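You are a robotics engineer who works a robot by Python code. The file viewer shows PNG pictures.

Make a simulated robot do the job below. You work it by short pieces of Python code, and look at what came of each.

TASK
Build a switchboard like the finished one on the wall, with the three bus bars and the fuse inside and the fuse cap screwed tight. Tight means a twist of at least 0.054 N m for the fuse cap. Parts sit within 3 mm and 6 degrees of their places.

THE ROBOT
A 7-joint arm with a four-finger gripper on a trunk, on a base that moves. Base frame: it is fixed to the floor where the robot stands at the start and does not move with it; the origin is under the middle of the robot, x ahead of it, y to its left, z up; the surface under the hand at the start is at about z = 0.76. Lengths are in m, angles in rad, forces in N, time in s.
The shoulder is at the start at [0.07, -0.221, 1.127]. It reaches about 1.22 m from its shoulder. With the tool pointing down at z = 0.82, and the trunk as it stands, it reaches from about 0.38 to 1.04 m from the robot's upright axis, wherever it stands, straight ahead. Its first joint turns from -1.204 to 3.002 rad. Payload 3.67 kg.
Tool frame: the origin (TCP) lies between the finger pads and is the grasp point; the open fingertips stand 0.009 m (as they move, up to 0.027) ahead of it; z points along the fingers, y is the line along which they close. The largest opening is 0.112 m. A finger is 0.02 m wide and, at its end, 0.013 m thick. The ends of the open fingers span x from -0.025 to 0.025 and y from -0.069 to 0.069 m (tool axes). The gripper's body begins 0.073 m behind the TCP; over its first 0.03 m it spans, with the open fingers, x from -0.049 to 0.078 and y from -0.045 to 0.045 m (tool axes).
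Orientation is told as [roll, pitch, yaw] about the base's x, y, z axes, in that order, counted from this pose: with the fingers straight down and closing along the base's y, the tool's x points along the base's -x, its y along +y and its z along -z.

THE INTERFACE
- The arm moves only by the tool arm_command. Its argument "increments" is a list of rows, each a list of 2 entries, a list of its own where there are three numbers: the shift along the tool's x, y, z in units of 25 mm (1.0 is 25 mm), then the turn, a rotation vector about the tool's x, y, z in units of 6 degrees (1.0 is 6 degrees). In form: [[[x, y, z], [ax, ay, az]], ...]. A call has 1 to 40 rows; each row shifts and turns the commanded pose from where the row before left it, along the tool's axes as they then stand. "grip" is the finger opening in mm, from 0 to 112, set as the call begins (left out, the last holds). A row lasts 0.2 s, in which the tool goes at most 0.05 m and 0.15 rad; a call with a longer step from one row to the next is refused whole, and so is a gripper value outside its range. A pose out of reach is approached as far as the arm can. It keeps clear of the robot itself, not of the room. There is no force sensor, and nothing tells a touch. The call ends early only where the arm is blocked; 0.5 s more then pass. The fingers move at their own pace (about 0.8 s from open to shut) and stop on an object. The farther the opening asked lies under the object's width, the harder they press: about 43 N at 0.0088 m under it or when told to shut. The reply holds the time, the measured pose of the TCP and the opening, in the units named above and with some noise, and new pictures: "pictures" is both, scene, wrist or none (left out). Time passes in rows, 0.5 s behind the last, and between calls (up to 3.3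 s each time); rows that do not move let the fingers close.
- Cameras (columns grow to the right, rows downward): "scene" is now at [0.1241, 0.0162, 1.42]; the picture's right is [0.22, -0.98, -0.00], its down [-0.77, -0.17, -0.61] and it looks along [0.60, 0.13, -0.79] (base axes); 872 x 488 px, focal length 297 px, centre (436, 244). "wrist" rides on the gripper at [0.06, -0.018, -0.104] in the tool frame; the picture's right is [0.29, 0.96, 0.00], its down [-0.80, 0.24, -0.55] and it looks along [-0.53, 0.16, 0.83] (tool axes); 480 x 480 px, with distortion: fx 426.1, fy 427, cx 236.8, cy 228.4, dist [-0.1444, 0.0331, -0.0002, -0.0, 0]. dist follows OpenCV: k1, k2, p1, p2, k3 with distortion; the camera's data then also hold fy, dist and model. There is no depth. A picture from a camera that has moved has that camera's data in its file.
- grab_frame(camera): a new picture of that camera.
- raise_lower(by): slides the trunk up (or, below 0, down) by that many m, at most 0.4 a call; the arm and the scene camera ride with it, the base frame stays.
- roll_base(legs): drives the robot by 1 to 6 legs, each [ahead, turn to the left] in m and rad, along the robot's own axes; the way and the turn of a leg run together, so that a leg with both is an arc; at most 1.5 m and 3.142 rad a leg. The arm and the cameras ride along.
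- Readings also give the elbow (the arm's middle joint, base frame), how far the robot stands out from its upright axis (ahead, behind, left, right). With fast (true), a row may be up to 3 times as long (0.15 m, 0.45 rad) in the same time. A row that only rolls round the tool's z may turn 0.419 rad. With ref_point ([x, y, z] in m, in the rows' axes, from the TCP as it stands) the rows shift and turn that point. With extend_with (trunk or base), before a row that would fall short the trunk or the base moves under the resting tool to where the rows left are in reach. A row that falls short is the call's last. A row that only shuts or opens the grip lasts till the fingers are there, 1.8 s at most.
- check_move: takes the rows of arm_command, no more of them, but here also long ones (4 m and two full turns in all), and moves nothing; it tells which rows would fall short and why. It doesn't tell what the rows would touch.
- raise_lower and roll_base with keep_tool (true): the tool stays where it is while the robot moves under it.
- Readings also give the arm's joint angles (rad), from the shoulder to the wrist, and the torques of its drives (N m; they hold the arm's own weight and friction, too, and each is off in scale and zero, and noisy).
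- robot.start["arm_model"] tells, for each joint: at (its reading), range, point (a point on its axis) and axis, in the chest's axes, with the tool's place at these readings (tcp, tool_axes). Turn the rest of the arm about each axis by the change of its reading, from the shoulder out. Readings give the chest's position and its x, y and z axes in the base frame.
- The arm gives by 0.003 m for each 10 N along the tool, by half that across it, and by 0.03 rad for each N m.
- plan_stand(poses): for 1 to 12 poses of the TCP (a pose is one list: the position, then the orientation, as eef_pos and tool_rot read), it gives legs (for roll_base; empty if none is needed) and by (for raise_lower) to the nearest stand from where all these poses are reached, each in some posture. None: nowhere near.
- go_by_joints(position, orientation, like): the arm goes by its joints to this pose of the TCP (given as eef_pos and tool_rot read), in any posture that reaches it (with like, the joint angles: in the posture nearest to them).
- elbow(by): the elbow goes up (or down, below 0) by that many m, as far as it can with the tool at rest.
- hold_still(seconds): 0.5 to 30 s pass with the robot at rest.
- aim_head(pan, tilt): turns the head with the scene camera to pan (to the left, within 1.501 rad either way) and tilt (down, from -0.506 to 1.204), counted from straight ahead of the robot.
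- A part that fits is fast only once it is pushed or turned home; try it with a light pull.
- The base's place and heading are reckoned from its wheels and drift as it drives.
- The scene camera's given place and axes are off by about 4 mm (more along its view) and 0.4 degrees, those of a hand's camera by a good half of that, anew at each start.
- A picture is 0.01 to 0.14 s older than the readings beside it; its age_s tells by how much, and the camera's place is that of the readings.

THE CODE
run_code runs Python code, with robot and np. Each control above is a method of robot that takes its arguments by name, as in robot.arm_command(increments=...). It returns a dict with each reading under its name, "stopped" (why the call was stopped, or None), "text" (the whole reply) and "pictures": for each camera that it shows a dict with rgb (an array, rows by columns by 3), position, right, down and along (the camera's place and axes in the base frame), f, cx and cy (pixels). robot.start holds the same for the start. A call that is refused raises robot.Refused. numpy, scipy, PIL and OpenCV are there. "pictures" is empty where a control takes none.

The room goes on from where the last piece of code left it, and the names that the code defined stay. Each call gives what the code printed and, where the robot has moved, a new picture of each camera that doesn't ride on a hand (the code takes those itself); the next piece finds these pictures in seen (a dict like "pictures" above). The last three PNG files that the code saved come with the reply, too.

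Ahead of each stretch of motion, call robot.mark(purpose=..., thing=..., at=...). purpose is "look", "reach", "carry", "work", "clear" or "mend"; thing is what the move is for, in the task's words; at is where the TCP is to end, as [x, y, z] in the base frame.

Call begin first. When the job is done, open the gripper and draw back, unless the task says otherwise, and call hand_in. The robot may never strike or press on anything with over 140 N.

Request:
begin()

```text
The code runs in /workdir/runs/start0.
clock: 0.0
eef_pos: [0.4944, 0.2152, 1.0783]
tool_rot: [0.002, 0.0, -0.001]
opening: 0.1122
joint angles: [2.117, 0.136, 1.426, 1.925, 2.068, 1.34, -1.452]
joint torques: [36.8, 8.57, 11.46, -8.78, -0.11, 0.06, 0.4]
elbow: [0.5172, -0.255, 1.3932]
trunk travel left (down, up): [-0.575, 0.265]
robot x, y, heading: [-0.0024, -0.002, 0.0]
stands out: [0.602, 0.28, 0.3, 0.333]
chest position: [-0.0006, 0.0004, 1.1259]
chest axes: [[1.0, 0.0, -0.0002], [0.0, 1.0, 0.0001], [0.0002, -0.0001, 1.0]]
head pan, tilt: [0.218, 0.913]
at 0 s; pictures: scene
```

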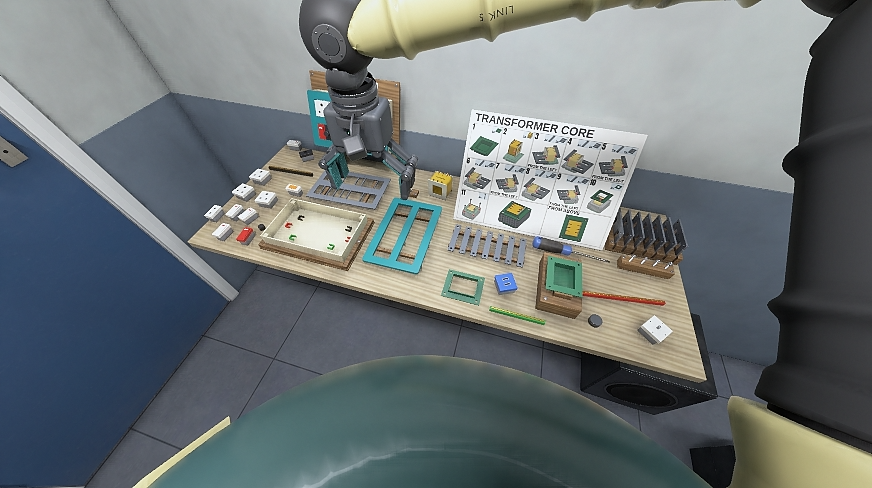

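```python
import pprint
from PIL import Image
s=robot.start
pprint.pprint({k:v for k,v in s.items() if k not in('pictures',)})
for c,p in s['pictures'].items():
    print(c,{k:v for k,v in p.items() if k!='rgb'})
r=robot.grab_frame(camera='wrist')
print(r.keys()); print(r['text'])
w=r['pictures']['wrist']
print({k:v for k,v in w.items() if k!='rgb'})
Image.fromarray(w['rgb']).resize((960,960),Image.LANCZOS).save('w.png')
im=Image.fromarray(s['pictures']['scene']['rgb'])
im.crop((180,50,480,290)).resize((1500,1200),Image.LANCZOS).save('a.png')
im.crop((420,100,720,380)).resize((1200,1120),Image.LANCZOS).save('b.png')
```

```text
{'arm_model': {'at': [2.11708,
                      0.13666,
                      1.42681,
                      1.92475,
                      2.06787,
                      1.34111,
                      -1.45194],
               'axis': [[0.0, -1.0, 0.0001],
                        [0.5196, -0.0001, -0.8544],
                        [0.8464, -0.1362, 0.5148],
                        [-0.4975, 0.1423, 0.8557],
                        [-0.1154, 0.9668, -0.2279],
                        [-0.993, -0.1185, -0.0002],
                        [0.0002, -0.0001, -1.0]],
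               'point': [[0.0698, -0.136, 0.0001],
                         [0.0698, -0.2213, 0.0001],
                         [0.2018, -0.2426, 0.0804],
                         [0.5169, -0.2563, 0.2659],
                         [0.5306, -0.1001, 0.2479],
                         [0.4929, 0.2155, 0.1735],
                         [0.493, 0.2155, 0.1185]],
               'range': [[-1.15192, 2.96706],
                         [-0.40143, 2.56563],
                         [-2.56563, 2.56563],
                         [0.03491, 2.51327],
                         [-2.86234, 2.86234],
                         [-2.00713, 2.00713],
                         [-3.00197, 3.00197]],
               'slides': [False, False, False, False, False, False, False],
               'tcp': [0.493, 0.2155, -0.048],
               'tool_axes': [[-1.0, 0.0, -0.0002],
                             [0.0, 1.0, -0.0001],
                             [0.0002, -0.0001, -1.0]]},
 'chest axes': [[1.0, 0.0, -0.0002],
                [0.0, 1.0, 0.0001],
                [0.0002, -0.0001, 1.0]],
 'chest position': [-0.0006, 0.0004, 1.1259],
 'clock': 0.0,
 'eef_pos': [0.4944, 0.2152, 1.0783],
 'elbow': [0.5172, -0.255, 1.3932],
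 'head pan, tilt': [0.218, 0.913],
 'joint angles': [2.117, 0.136, 1.426, 1.925, 2.068, 1.34, -1.452],
 'joint torques': [36.8, 8.57, 11.46, -8.78, -0.11, 0.06, 0.4],
 'opening': 0.1122,
 'robot x, y, heading': [-0.0024, -0.002, 0.0],
 'stands out': [0.602, 0.28, 0.3, 0.333],
 'stopped': None,
 'text': 'clock: 0.0\n'
         'eef_pos: [0.4944, 0.2152, 1.0783]\n'
         'tool_rot: [0.002, 0.0, -0.001]\n'
         'opening: 0.1122\n'
         'joint angles: [2.117, 0.136, 1.426, 1.925, 2.068, 1.34, -1.452]\n'
         'joint torques: [36.8, 8.57, 11.46, -8.78, -0.11, 0.06, 0.4]\n'
         'elbow: [0.5172, -0.255, 1.3932]\n'
         'trunk travel left (down, up): [-0.575, 0.265]\n'
         'robot x, y, heading: [-0.0024, -0.002, 0.0]\n'
         'stands out: [0.602, 0.28, 0.3, 0.333]\n'
         'chest position: [-0.0006, 0.0004, 1.1259]\n'
         'chest axes: [[1.0, 0.0, -0.0002], [0.0, 1.0, 0.0001], [0.0002, '
         '-0.0001, 1.0]]\n'
         'head pan, tilt: [0.218, 0.913]',
 'tool_rot': [0.002, 0.0, -0.001],
 'trunk travel left (down, up)': [-0.575, 0.265]}
scene {'position': array([0.1241, 0.0162, 1.42  ]), 'right': array([ 2.171e-01, -9.762e-01, -2.000e-04]), 'down': array([-0.7721, -0.1716, -0.6119]), 'along': array([ 0.5972,  0.133 , -0.791 ]), 'f': 297.1, 'cx': 436.0, 'cy': 244.0, 'age_s': 0.052}
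wrist {'position': array([0.4334, 0.1979, 1.1836]), 'right': array([-2.878e-01,  9.577e-01, -1.000e-04]), 'down': array([0.7965, 0.2394, 0.5552]), 'along': array([ 0.5317,  0.1596, -0.8317]), 'f': 426.1, 'cx': 236.8, 'cy': 228.4, 'fy': 427.0, 'dist': array([-0.1444,  0.0331, -0.0002, -0.    ,  0.    ]), 'model': 'radial', 'age_s': 0.02}
dict_keys(['stopped', 'text', 'taken', 'pictures'])
taken
{'position': array([0.4334, 0.1979, 1.1836]), 'right': array([-2.878e-01,  9.577e-01, -1.000e-04]), 'down': array([0.7965, 0.2394, 0.5552]), 'along': array([ 0.5317,  0.1596, -0.8317]), 'f': 426.1, 'cx': 236.8, 'cy': 228.4, 'fy': 427.0, 'dist': array([-0.1444,  0.0331, -0.0002, -0.    ,  0.    ]), 'model': 'radial', 'age_s': 0.02}
at 0 s; pictures: w.png, a.png, b.png
```

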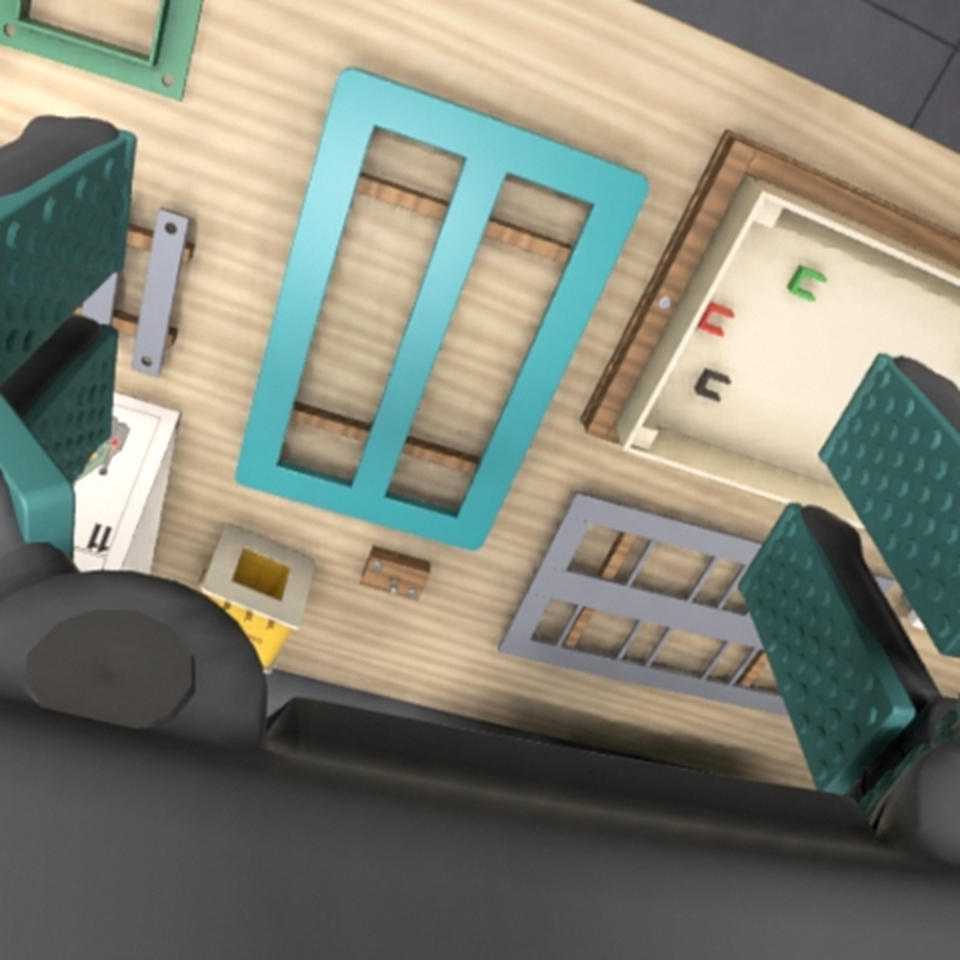

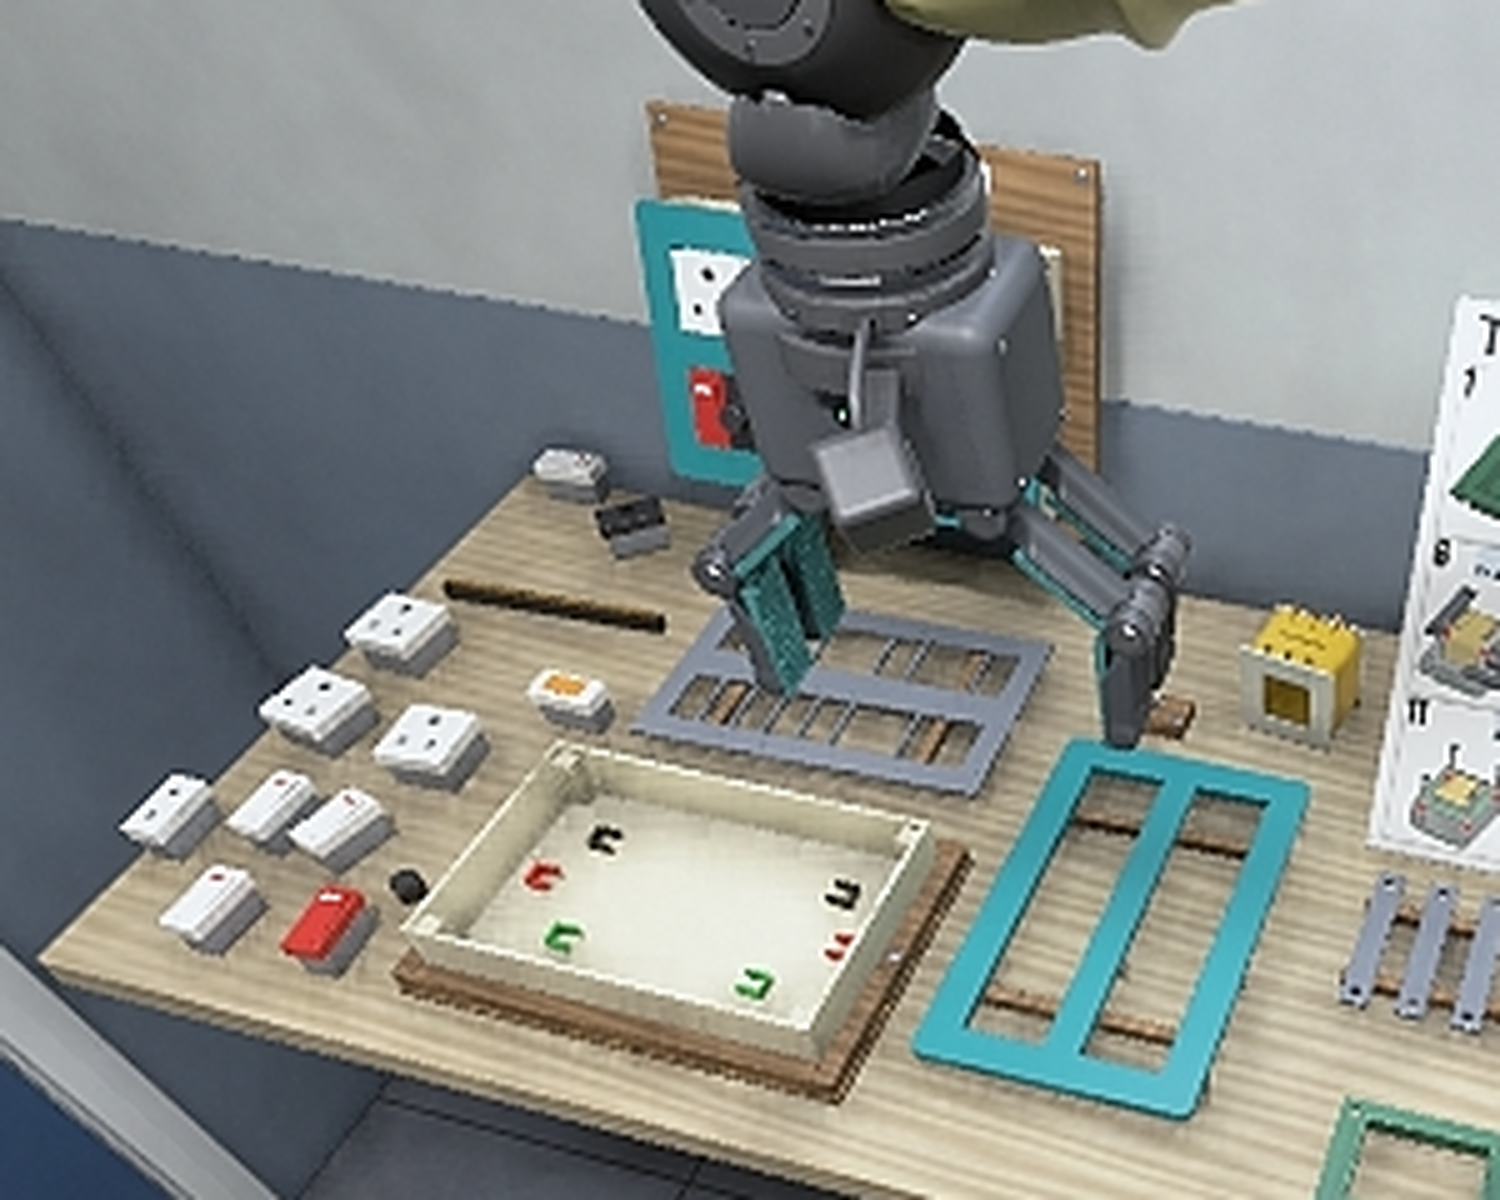

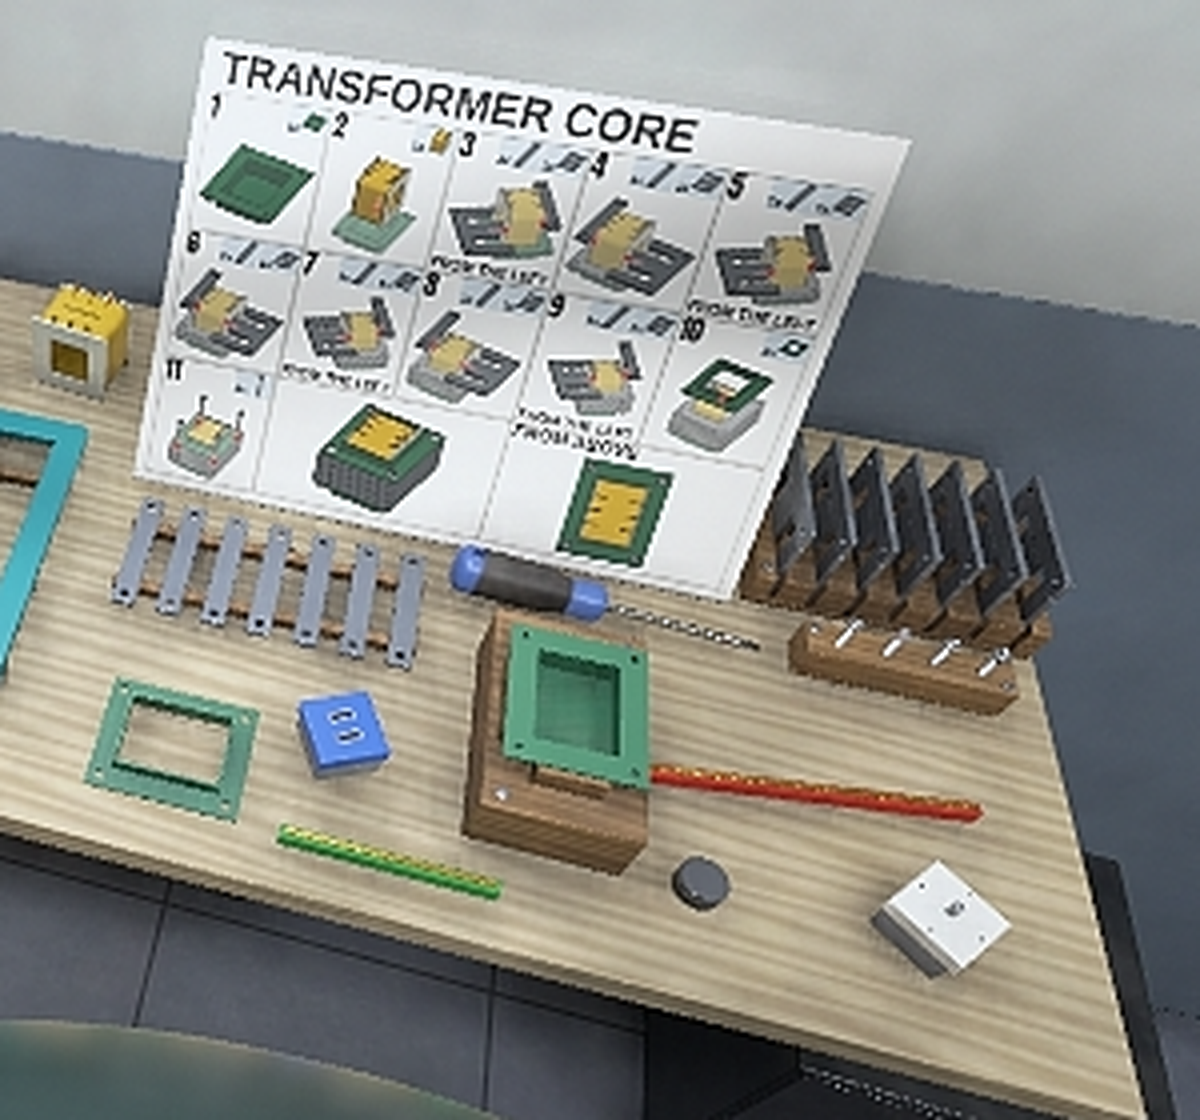

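```python
import cv2, time
from scipy.spatial.transform import Rotation as Rot
from PIL import ImageDraw
np.set_printoptions(precision=4,suppress=True,linewidth=150)
def camR(p): 
    M=np.array([p['right'],p['down'],p['along']]).T
    u,_,vt=np.linalg.svd(M); return u@vt
def camK(p): return np.array([[p['f'],0,p['cx']],[0,p.get('fy',p['f']),p['cy']],[0,0,1.]])
def ray(p,uv):
    uv=np.array(uv,float).reshape(-1,1,2)
    d=p.get('dist',None)
    n=cv2.undistortPointsIter(uv,camK(p),None if d is None else np.array(d,float),None,None,(3,50,1e-10)).reshape(-1,2)
    v=np.c_[n,np.ones(len(n))]@camR(p).T
    return v/np.linalg.norm(v,axis=1,keepdims=True)
def bp(p,uv,z):
    v=ray(p,uv); o=np.array(p['position'])
    t=(z-o[2])/v[:,2]
    return np.squeeze(o+v*t[:,None])
def proj(p,P):
    P=np.array(P,float).reshape(-1,3)
    c=(P-np.array(p['position']))@camR(p)
    x=c[:,0]/c[:,2]; y=c[:,1]/c[:,2]
    if p.get('dist',None) is not None:
        k1,k2,p1,p2,k3=p['dist']; r2=x*x+y*y; f=1+k1*r2+k2*r2*r2+k3*r2**3
        x,y=x*f+2*p1*x*y+p2*(r2+2*x*x), y*f+p1*(r2+2*y*y)+2*p2*x*y
    return np.squeeze(np.c_[p['f']*x+p['cx'],p.get('fy',p['f'])*y+p['cy']])
def grab(cam,n=4):
    ps=[robot.grab_frame(camera=cam)['pictures'][cam] for i in range(n)]
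    p=dict(ps[-1]); p['rgb']=np.mean([q['rgb'].astype(float) for q in ps],0).round().astype(np.uint8)
    for k in('position','right','down','along'): p[k]=np.mean([q[k] for q in ps],0)
    p['all']=ps
    return p
def crop(p,box,sc,name,grid=True):
    im=Image.fromarray(p['rgb']).crop(box).resize((int((box[2]-box[0])*sc),int((box[3]-box[1])*sc)),Image.BICUBIC)
    if grid:
        d=ImageDraw.Draw(im); st=10 if sc>=5 else 20
        for u in range((box[0]//st+1)*st,box[2],st):
            x=(u-box[0]+.5)*sc; d.line([(x,0),(x,8)],fill=(255,0,255)); d.text((x-8,9),str(u),fill=(255,0,255))
        for v in range((box[1]//st+1)*st,box[3],st):
            y=(v-box[1]+.5)*sc; d.line([(0,y),(8,y)],fill=(255,0,255)); d.text((10,y-5),str(v),fill=(255,0,255))
    im.save(name); return im
def ortho(p,x0,x1,y0,y1,z,res,name=None,step=None):
    # top view, +x up, +y left
    H=int(round((x1-x0)/res)); W=int(round((y1-y0)/res))
    X,Y=np.meshgrid(x1-(np.arange(H)+.5)*res,y1-(np.arange(W)+.5)*res,indexing='ij')
    uv=proj(p,np.c_[X.ravel(),Y.ravel(),np.full(X.size,z)]).reshape(H,W,2).astype(np.float32)
    a=cv2.remap(p['rgb'],uv[...,0],uv[...,1],cv2.INTER_CUBIC)
    im=Image.fromarray(a)
    if name:
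        d=ImageDraw.Draw(im)
        if step is None: step=0.05 if res>0.0004 else (0.02 if res>0.00018 else 0.01)
        for x in np.arange(np.ceil(x0/step)*step,x1,step):
            for y in np.arange(np.ceil(y0/step)*step,y1,step):
                r_,c_=(x1-x)/res-.5,(y1-y)/res-.5
                d.line([(c_-3,r_),(c_+3,r_)],fill=(255,0,255)); d.line([(c_,r_-3),(c_,r_+3)],fill=(255,0,255))
            d.text((2,(x1-x)/res-5),'%.3f'%x,fill=(255,0,255))
        for y in np.arange(np.ceil(y0/step)*step,y1,step): d.text(((y1-y)/res-14,2),'%.3f'%y,fill=(255,0,255))
        im.save(name)
    return a
S0=grab('scene',8); W0=grab('wrist',8)
print([q['position'] for q in S0['all']][:3],[q['position'] for q in W0['all']][:3])
print(np.std([q['rgb'].astype(float) for q in S0['all']],0).mean(),np.std([q['rgb'].astype(float) for q in W0['all']],0).mean())
ortho(S0,0.3,0.95,0.05,0.9,0.76,0.0006,'a.png')
ortho(S0,0.3,0.95,-0.6,0.25,0.76,0.0006,'b.png')
ortho(W0,0.35,0.9,0.05,0.65,0.76,0.0005,'c.png')
```

```text
[array([0.1241, 0.0162, 1.42  ]), array([0.1241, 0.0162, 1.42  ]), array([0.1241, 0.0162, 1.42  ])] [array([0.4334, 0.1979, 1.1836]), array([0.4334, 0.1979, 1.1836]), array([0.4334, 0.1979, 1.1836])]
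0.6895096744036842 4.279063598093137
at 0 s; pictures: a.png, b.png, c.png
```

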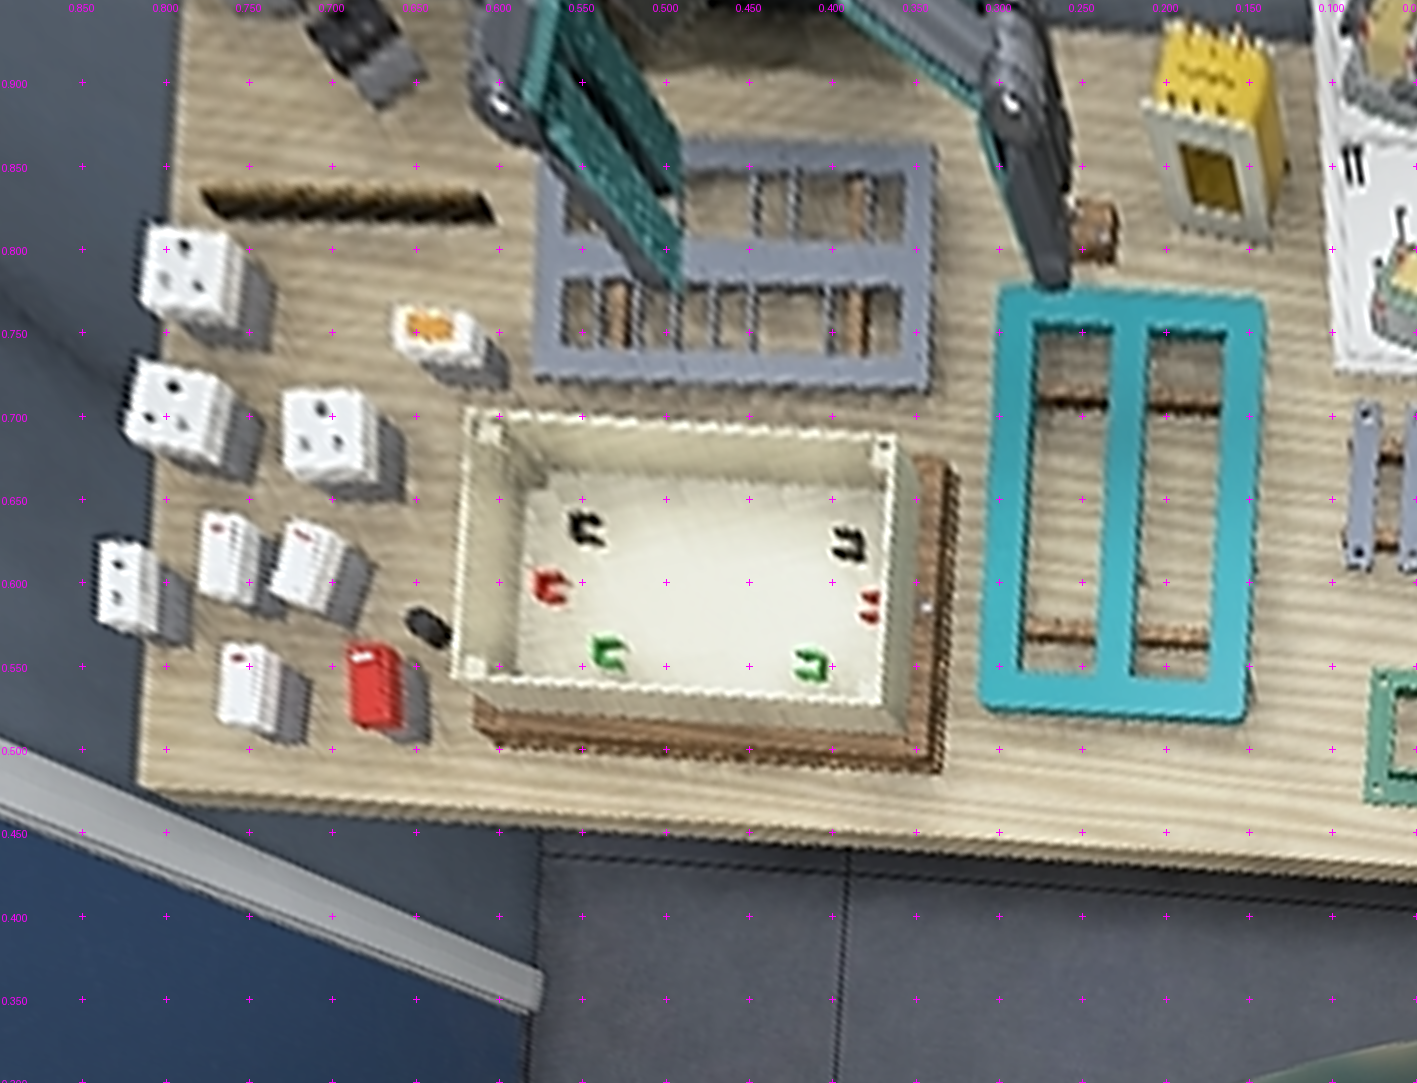

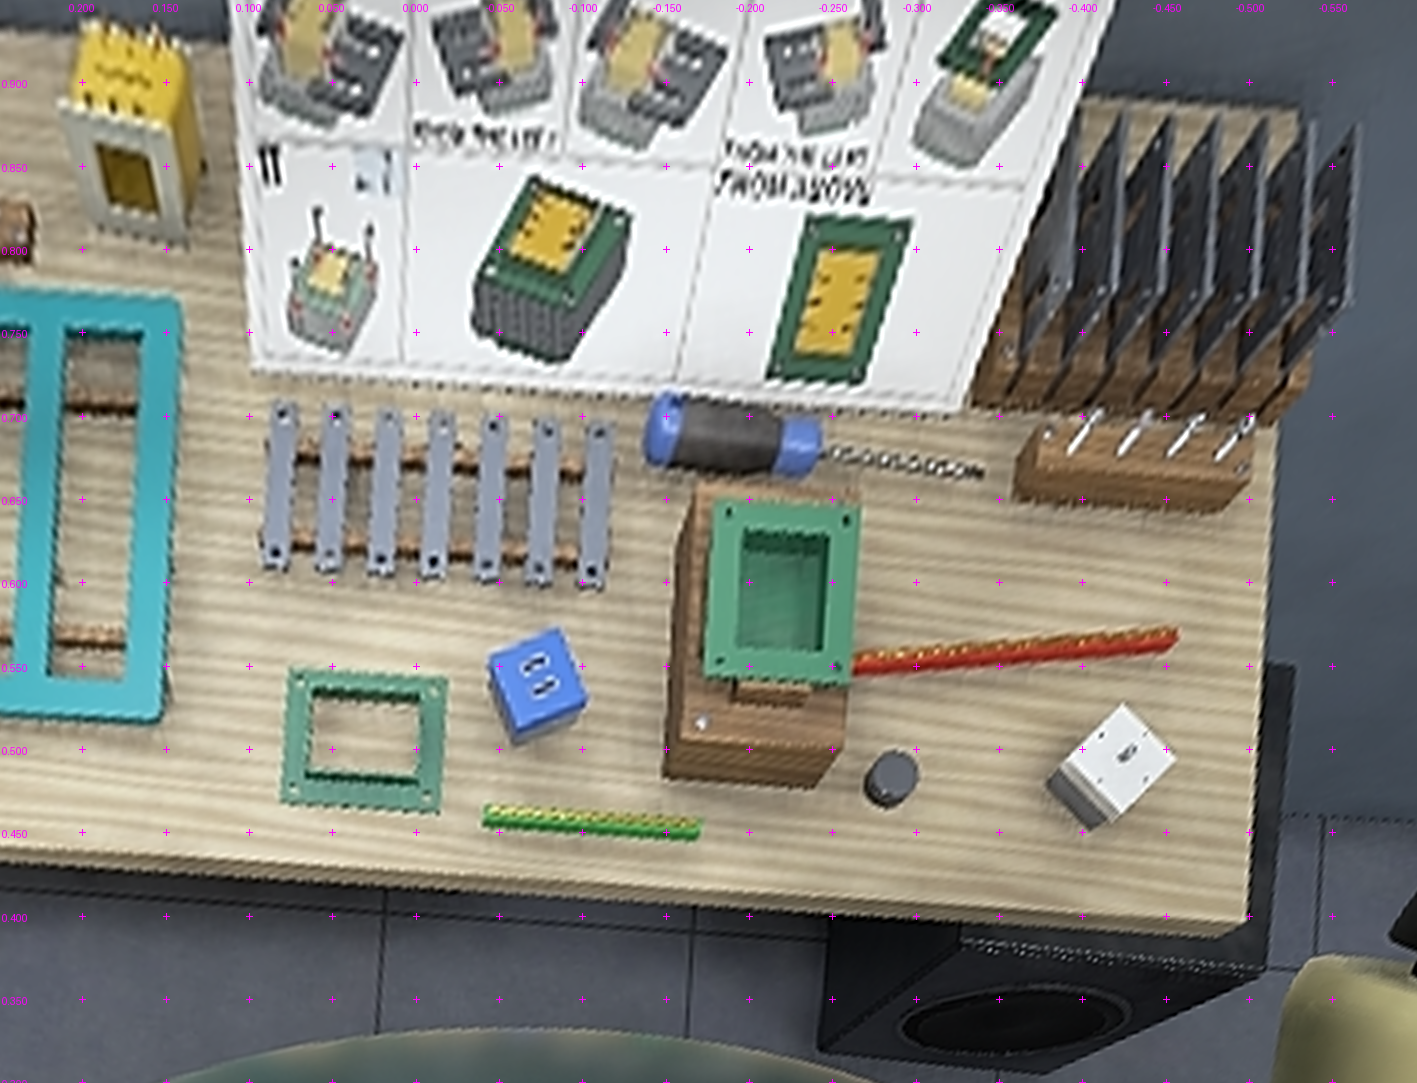

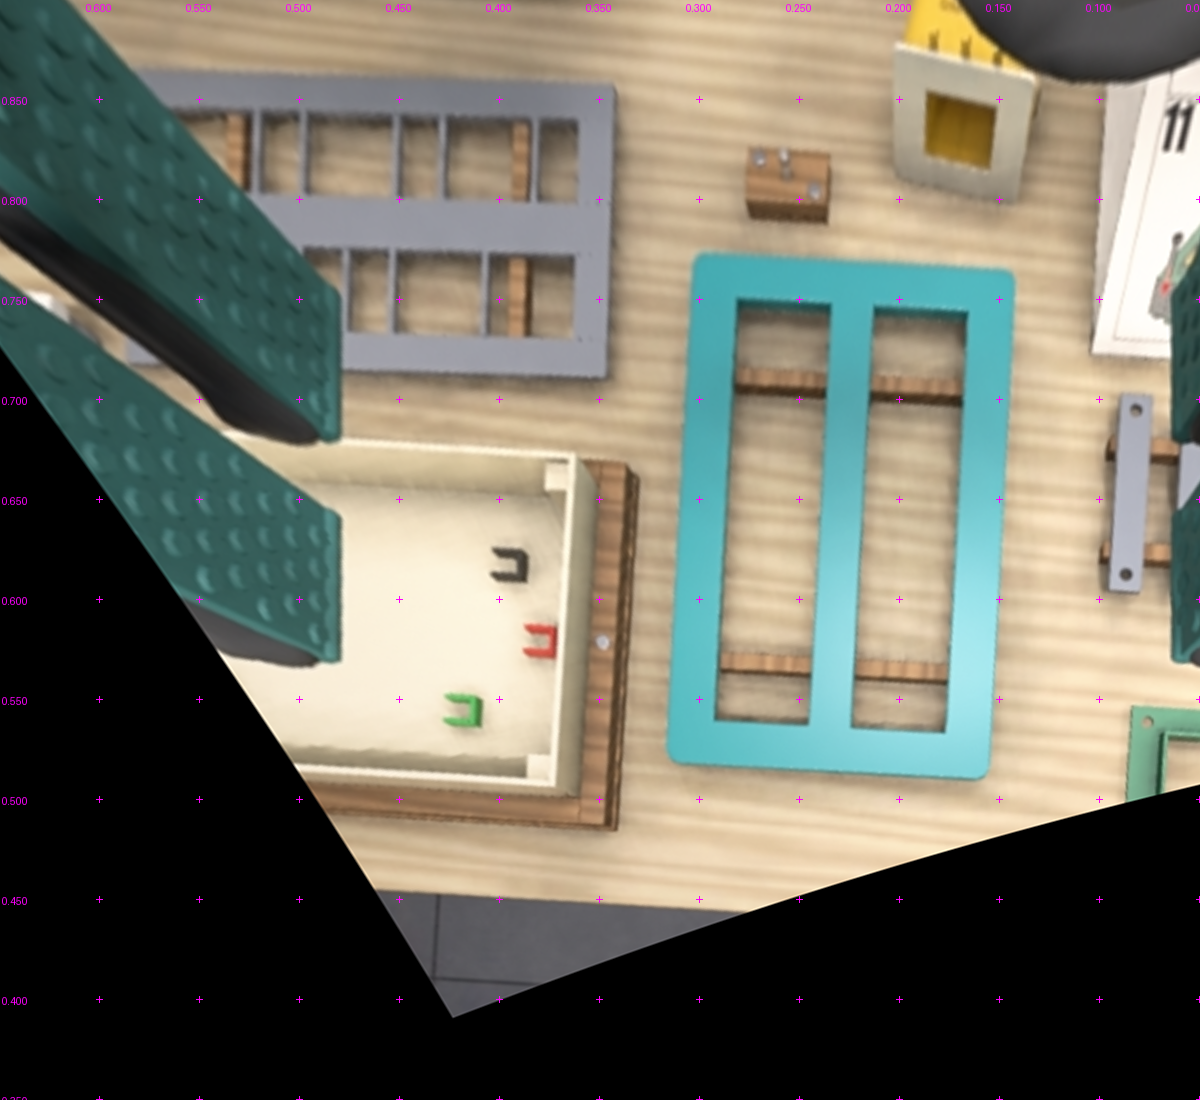

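```python
print('door foot',bp(S0,[235,298],0),bp(S0,[100,468],0))
print('bench corners',bp(S0,[[188,242],[706,381],[283,146]],0.76))
A=robot.start['arm_model']
q0=np.array(A['at']); AX=np.array(A['axis']); PT=np.array(A['point']); RNG=np.array(A['range'])
def fk(q):
    R=np.eye(3); t=np.zeros(3); pts=[];axs=[]
    for i in range(7):
        a=R@AX[i]; p=R@PT[i]+t; pts.append(p); axs.append(a)
        Ri=Rot.from_rotvec(a/np.linalg.norm(a)*(q[i]-q0[i])).as_matrix()
        R=Ri@R; t=Ri@(t-p)+p
    return R@np.array(A['tcp'])+t, R@np.array(A['tool_axes']).T, np.array(pts), np.array(axs)
print(fk(q0)[:2])
P=[[0.46,-0.1,0.79,0,0,1.52],[0.555,-0.36,0.79,0,0,1.57],[0.49,-0.42,0.8,0,0,0.8],[0.82,0.69,0.79,0,0,1.57],[0.94,0.76,0.8,0,0,1.57],[0.58,0.79,0.8,0,0,1.57],[0.59,0.48,0.8,0,0,1.52],[0.81,0.255,0.8,0,0,0]]
print(robot.plan_stand(poses=P))
P2=[p[:5]+[-p[5]] for p in P]
print(robot.plan_stand(poses=P2))
crop(S0,(0,0,872,488),1.8,'a.png')
```

```text
door foot [0.6121 1.2161 0.    ] [-0.1373  1.2723  0.    ]
bench corners [[ 0.4775  0.8124  0.76  ]
 [ 0.3937 -0.4962  0.76  ]
 [ 0.9534  0.7919  0.76  ]]
(array([ 0.493 ,  0.2155, -0.048 ]), array([[-1.    ,  0.    ,  0.0002],
       [ 0.    ,  1.    , -0.0001],
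       [-0.0002, -0.0001, -1.    ]]))
{'stopped': None, 'text': 'legs: [[0.0, 1.107], [0.5031, 0.0], [0.0, -1.107]]\nby: 0.0', 'legs': [[0.0, 1.107], [0.5031, 0.0], [0.0, -1.107]], 'by': 0.0, 'pictures': {}}
{'stopped': None, 'text': 'legs: [[0.0, 1.107], [0.5031, 0.0], [0.0, -1.107]]\nby: 0.0', 'legs': [[0.0, 1.107], [0.5031, 0.0], [0.0, -1.107]], 'by': 0.0, 'pictures': {}}
at 0 s; pictures: scene, a.png
```

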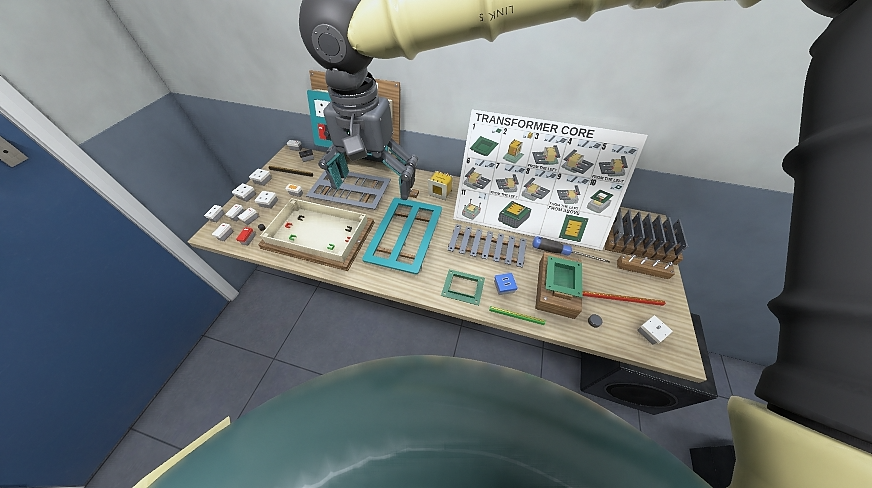

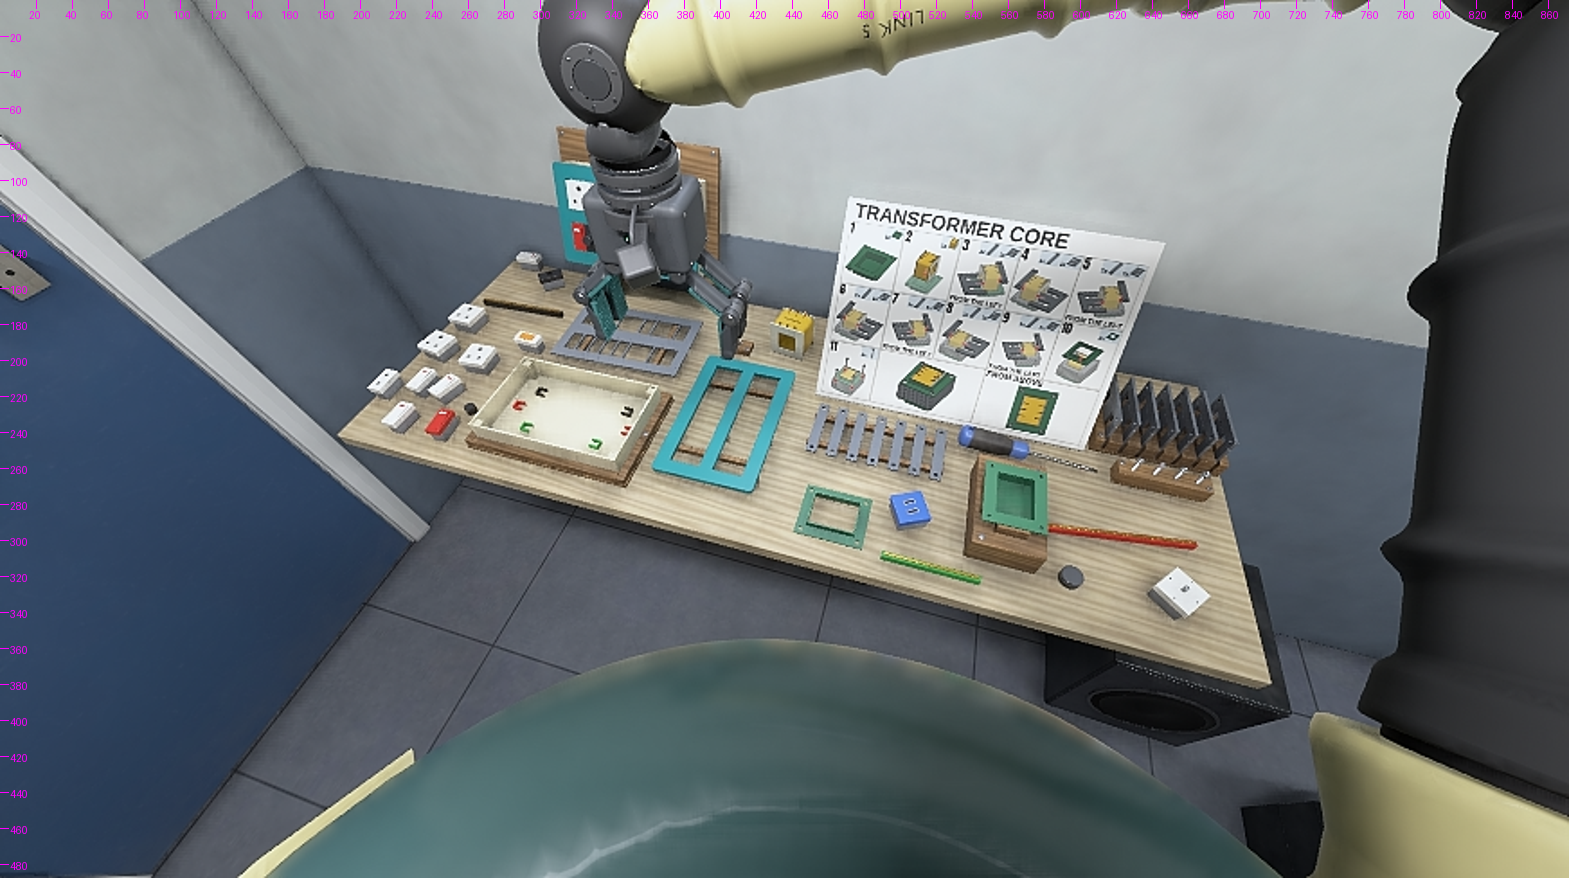

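```python
R0=np.diag([-1.,1,-1])
def Rt(rpy): return Rot.from_euler('xyz',rpy).as_matrix()@R0
def rpy_of(R): return Rot.from_matrix(R@R0.T).as_euler('xyz')
def Ryaw(y): return Rt([0,0,y])
def rows_between(p0,Ra,p1,Rb,n):
    rows=[];R=Ra.copy(); dv=Rot.from_matrix(Ra.T@Rb).as_rotvec()/n
    for i in range(n):
        rows.append([list(R.T@((np.array(p1)-p0)/n)/0.025),list(dv/np.radians(6))]); R=R@Rot.from_rotvec(dv).as_matrix()
    return rows
p0=np.array(s['eef_pos']); Ra=Rt(s['tool_rot'])
from scipy.optimize import least_squares
def ik(p,R,qs):
    def f(q):
        t,M,_,_=fk(q); return np.r_[(t-p)*100,Rot.from_matrix(M.T@R).as_rotvec()*20,(q-qs)*0.02]
    r=least_squares(f,np.clip(qs,RNG[:,0]+.06,RNG[:,1]-.06),bounds=(RNG[:,0]+.05,RNG[:,1]-.05)); return r.x,np.linalg.norm(r.fun[:3])/100,np.linalg.norm(r.fun[3:6])/20
for base in([0.08,0.42],[0.12,0.45]):
  for zc in (1.126,1.03):
    print(base,zc)
    for p in P:
        yaw=-1.6 if p[5]!=0 else -3.14+1.0
        q,e1,e2=ik(np.array([p[0]-base[0],p[1]-base[1],p[2]-zc]),Ryaw(yaw),q0+np.array([0,0,0,0,0,0,1.5]))
        print(p[:3],q.round(2),round(e1,4),round(e2,3),'elbow',(fk(q)[2][3]+[base[0],base[1],zc]).round(2))
```

```text
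[0.08, 0.42] 1.126
[0.46, -0.1, 0.79] [ 2.79  0.75 -0.59  2.37  1.64  0.35 -0.91] 0.0 0.0 elbow [ 0.3  -0.17  1.46]
[0.555, -0.36, 0.79] [ 2.92  1.05 -0.62  1.75  2.15  0.73 -1.75] 0.0 0.0 elbow [ 0.23 -0.26  1.36]
[0.49, -0.42, 0.8] [ 2.92  0.96 -0.81  1.71  2.44  0.64 -2.07] 0.0 0.0 elbow [ 0.24 -0.24  1.39]
[0.82, 0.69, 0.79] [ 1.71 -0.07  1.14  1.31  1.83  1.19 -0.25] 0.0 0.0 elbow [0.66 0.27 1.18]
[0.94, 0.76, 0.8] [ 1.57 -0.34  1.18  0.62  1.89  1.35 -0.62] 0.0 0.0 elbow [0.63 0.4  1.11]
[0.58, 0.79, 0.8] [ 1.82 -0.25  1.16  1.63  1.81  1.1   0.24] 0.0 0.0 elbow [0.63 0.36 1.23]
[0.59, 0.48, 0.8] [1.84 0.34 1.07 2.17 1.56 1.09 0.23] 0.0 0.0 elbow [0.64 0.05 1.24]
[0.81, 0.255, 0.8] [1.85 0.68 0.99 1.82 1.69 1.13 0.05] 0.0 0.0 elbow [ 0.56 -0.11  1.22]
[0.08, 0.42] 1.03
[0.46, -0.1, 0.79] [ 1.78  1.89  1.36  2.4   1.52  1.61 -1.02] 0.0 0.0 elbow [ 0.03 -0.31  1.  ]
[0.555, -0.36, 0.79] [ 1.8   1.79  1.35  1.77  1.52  1.59 -1.56] 0.0 0.0 elbow [ 0.08 -0.32  1.  ]
[0.49, -0.42, 0.8] [ 2.92  0.78 -0.87  1.73  2.71  0.7  -2.27] 0.0 0.0 elbow [ 0.25 -0.19  1.37]
[0.82, 0.69, 0.79] [ 1.81 -0.04  1.21  1.33  1.9   1.28 -0.26] 0.0 0.0 elbow [0.66 0.26 1.14]
[0.94, 0.76, 0.8] [ 1.69 -0.32  1.23  0.66  1.94  1.43 -0.6 ] 0.0 0.0 elbow [0.63 0.39 1.07]
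[0.58, 0.79, 0.8] [ 1.93 -0.21  1.26  1.65  1.91  1.18  0.2 ] 0.0 0.0 elbow [0.62 0.34 1.2 ]
[0.59, 0.48, 0.8] [1.97 0.38 1.16 2.19 1.74 1.16 0.16] 0.0 0.0 elbow [0.61 0.04 1.21]
[0.81, 0.255, 0.8] [1.95 0.71 1.05 1.85 1.79 1.25 0.02] 0.0 0.0 elbow [ 0.54 -0.12  1.17]
[0.12, 0.45] 1.126
[0.46, -0.1, 0.79] [ 1.58  1.97  1.27  2.38  1.35  1.37 -1.11] 0.0 0.0 elbow [ 0.02 -0.26  1.11]
[0.555, -0.36, 0.79] [ 2.92  0.99 -0.74  1.74  2.3   0.66 -1.92] 0.0 0.0 elbow [ 0.27 -0.22  1.38]
[0.49, -0.42, 0.8] [ 2.92  0.94 -0.91  1.68  2.58  0.61 -2.25] 0.0 0.0 elbow [ 0.27 -0.21  1.4 ]
[0.82, 0.69, 0.79] [ 1.74 -0.    1.13  1.48  1.8   1.15 -0.15] 0.0 0.0 elbow [0.7  0.26 1.2 ]
[0.94, 0.76, 0.8] [ 1.64 -0.2   1.17  0.94  1.88  1.28 -0.46] 0.0 0.0 elbow [0.69 0.37 1.15]
[0.58, 0.79, 0.8] [ 1.84 -0.22  1.16  1.77  1.76  1.07  0.34] 0.0 0.0 elbow [0.68 0.37 1.24]
[0.59, 0.48, 0.8] [1.83 0.4  1.07 2.28 1.5  1.11 0.3 ] 0.0 0.0 elbow [0.67 0.06 1.24]
[0.81, 0.255, 0.8] [1.87 0.77 0.97 1.93 1.64 1.13 0.08] 0.0 0.0 elbow [ 0.57 -0.11  1.22]
[0.12, 0.45] 1.03
[0.46, -0.1, 0.79] [ 1.74  2.01  1.4   2.41  1.51  1.61 -1.13] 0.0 0.0 elbow [ 0.01 -0.26  0.99]
[0.555, -0.36, 0.79] [ 2.92  0.79 -0.8   1.76  2.6   0.69 -2.13] 0.0 0.0 elbow [ 0.29 -0.16  1.36]
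[0.49, -0.42, 0.8] [ 2.92  0.77 -0.96  1.7   2.81  0.69 -2.42] 0.0001 0.002 elbow [ 0.29 -0.15  1.37]
[0.82, 0.69, 0.79] [ 1.84  0.03  1.2   1.5   1.88  1.24 -0.17] 0.0 0.0 elbow [0.7  0.25 1.16]
[0.94, 0.76, 0.8] [ 1.74 -0.18  1.23  0.97  1.93  1.37 -0.46] 0.0 0.0 elbow [0.69 0.36 1.11]
[0.58, 0.79, 0.8] [ 1.96 -0.18  1.26  1.79  1.89  1.14  0.29] 0.0 0.0 elbow [0.66 0.35 1.21]
[0.59, 0.48, 0.8] [1.98 0.44 1.16 2.31 1.7  1.16 0.23] 0.0 0.0 elbow [0.64 0.04 1.21]
[0.81, 0.255, 0.8] [1.98 0.8  1.03 1.95 1.75 1.25 0.05] 0.0 0.0 elbow [ 0.55 -0.12  1.16]
at 0 s; pictures: none, as the robot has not moved
```

```python
robot.mark(purpose='reach',thing='switchboard box and its parts',at=[0.61,0.61,1.078])
r=robot.roll_base(legs=[[0.06,1.5],[0.355,0],[0.06,-1.555]])
print(r['text'])
S1=grab('scene',4); W1=grab('wrist',8)
Image.fromarray(W1['rgb']).resize((960,960),Image.BICUBIC).save('w.png')
```

```text
clock: 9.8
eef_pos: [0.6054, 0.6041, 1.0796]
tool_rot: [0.001, 0.001, -0.066]
opening: 0.1122
joint angles: [2.117, 0.136, 1.428, 1.923, 2.068, 1.342, -1.452]
joint torques: [37.33, 8.21, 11.03, -8.57, -0.14, 0.2, 0.4]
elbow: [0.5998, 0.1337, 1.395]
trunk travel left (down, up): [-0.575, 0.265]
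robot x, y, heading: [0.1007, 0.4184, -0.059]
stands out: [0.602, 0.28, 0.3, 0.333]
chest position: [0.1001, 0.4207, 1.1277]
chest axes: [[0.9979, -0.0649, -0.0001], [0.0649, 0.9979, -0.0001], [0.0001, 0.0001, 1.0]]
head pan, tilt: [0.218, 0.913]
at 10 s; pictures: scene, w.png
```

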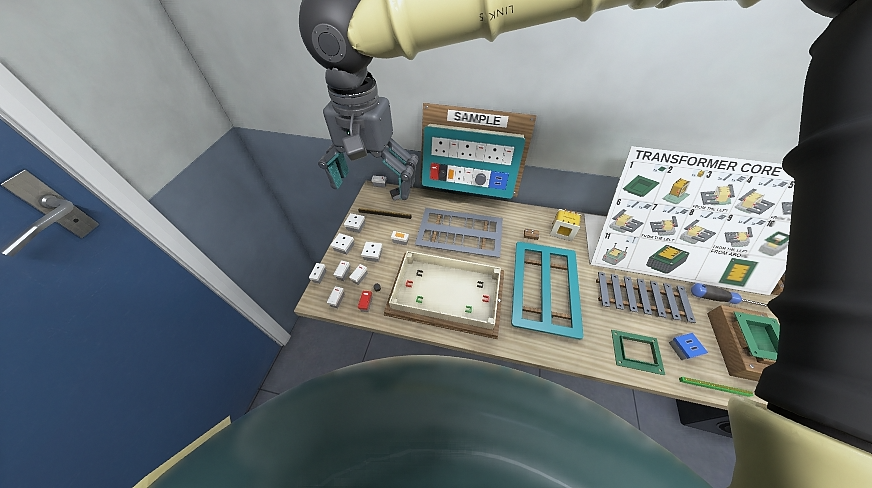

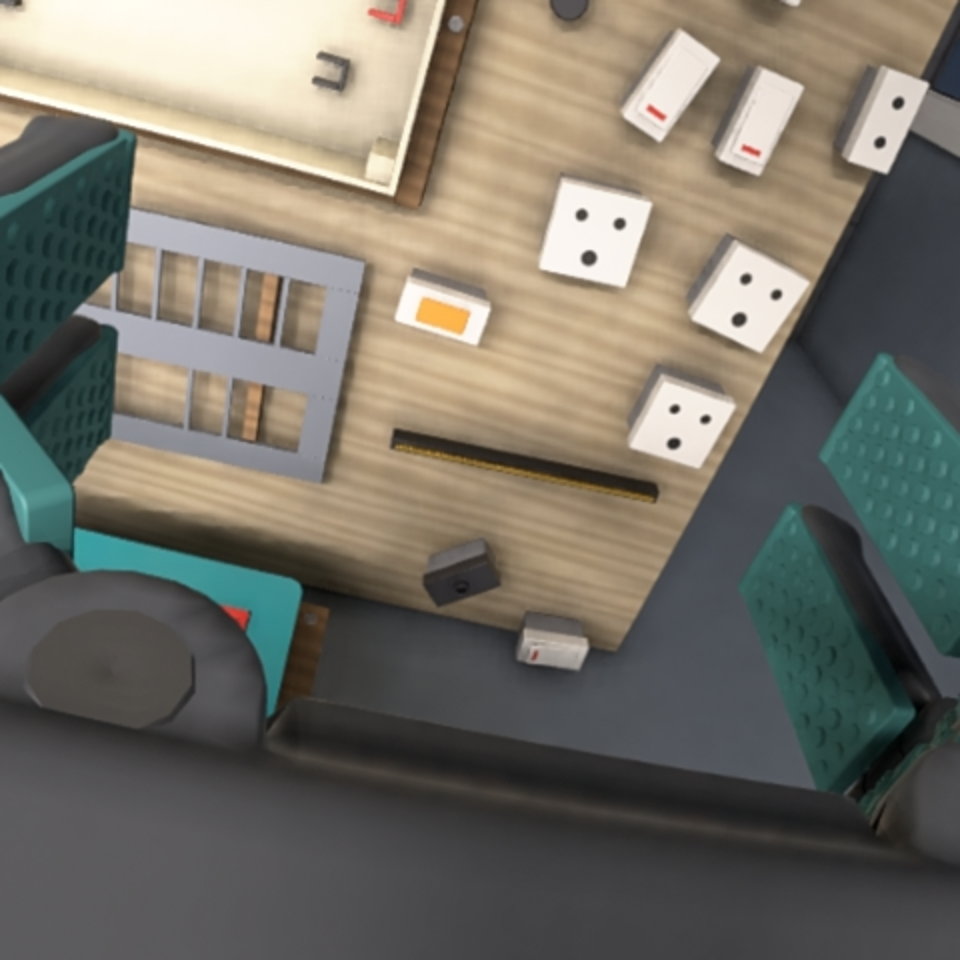

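```python
crop(S1,(415,98,545,208),11,'a.png')
ortho(S1,0.4,1.0,0.1,0.9,0.76,0.0006,'b.png')
ortho(W1,0.52,1.0,0.4,0.9,0.76,0.0004,'c.png')
```

```text
at 10 s; pictures: a.png, b.png, c.png
```

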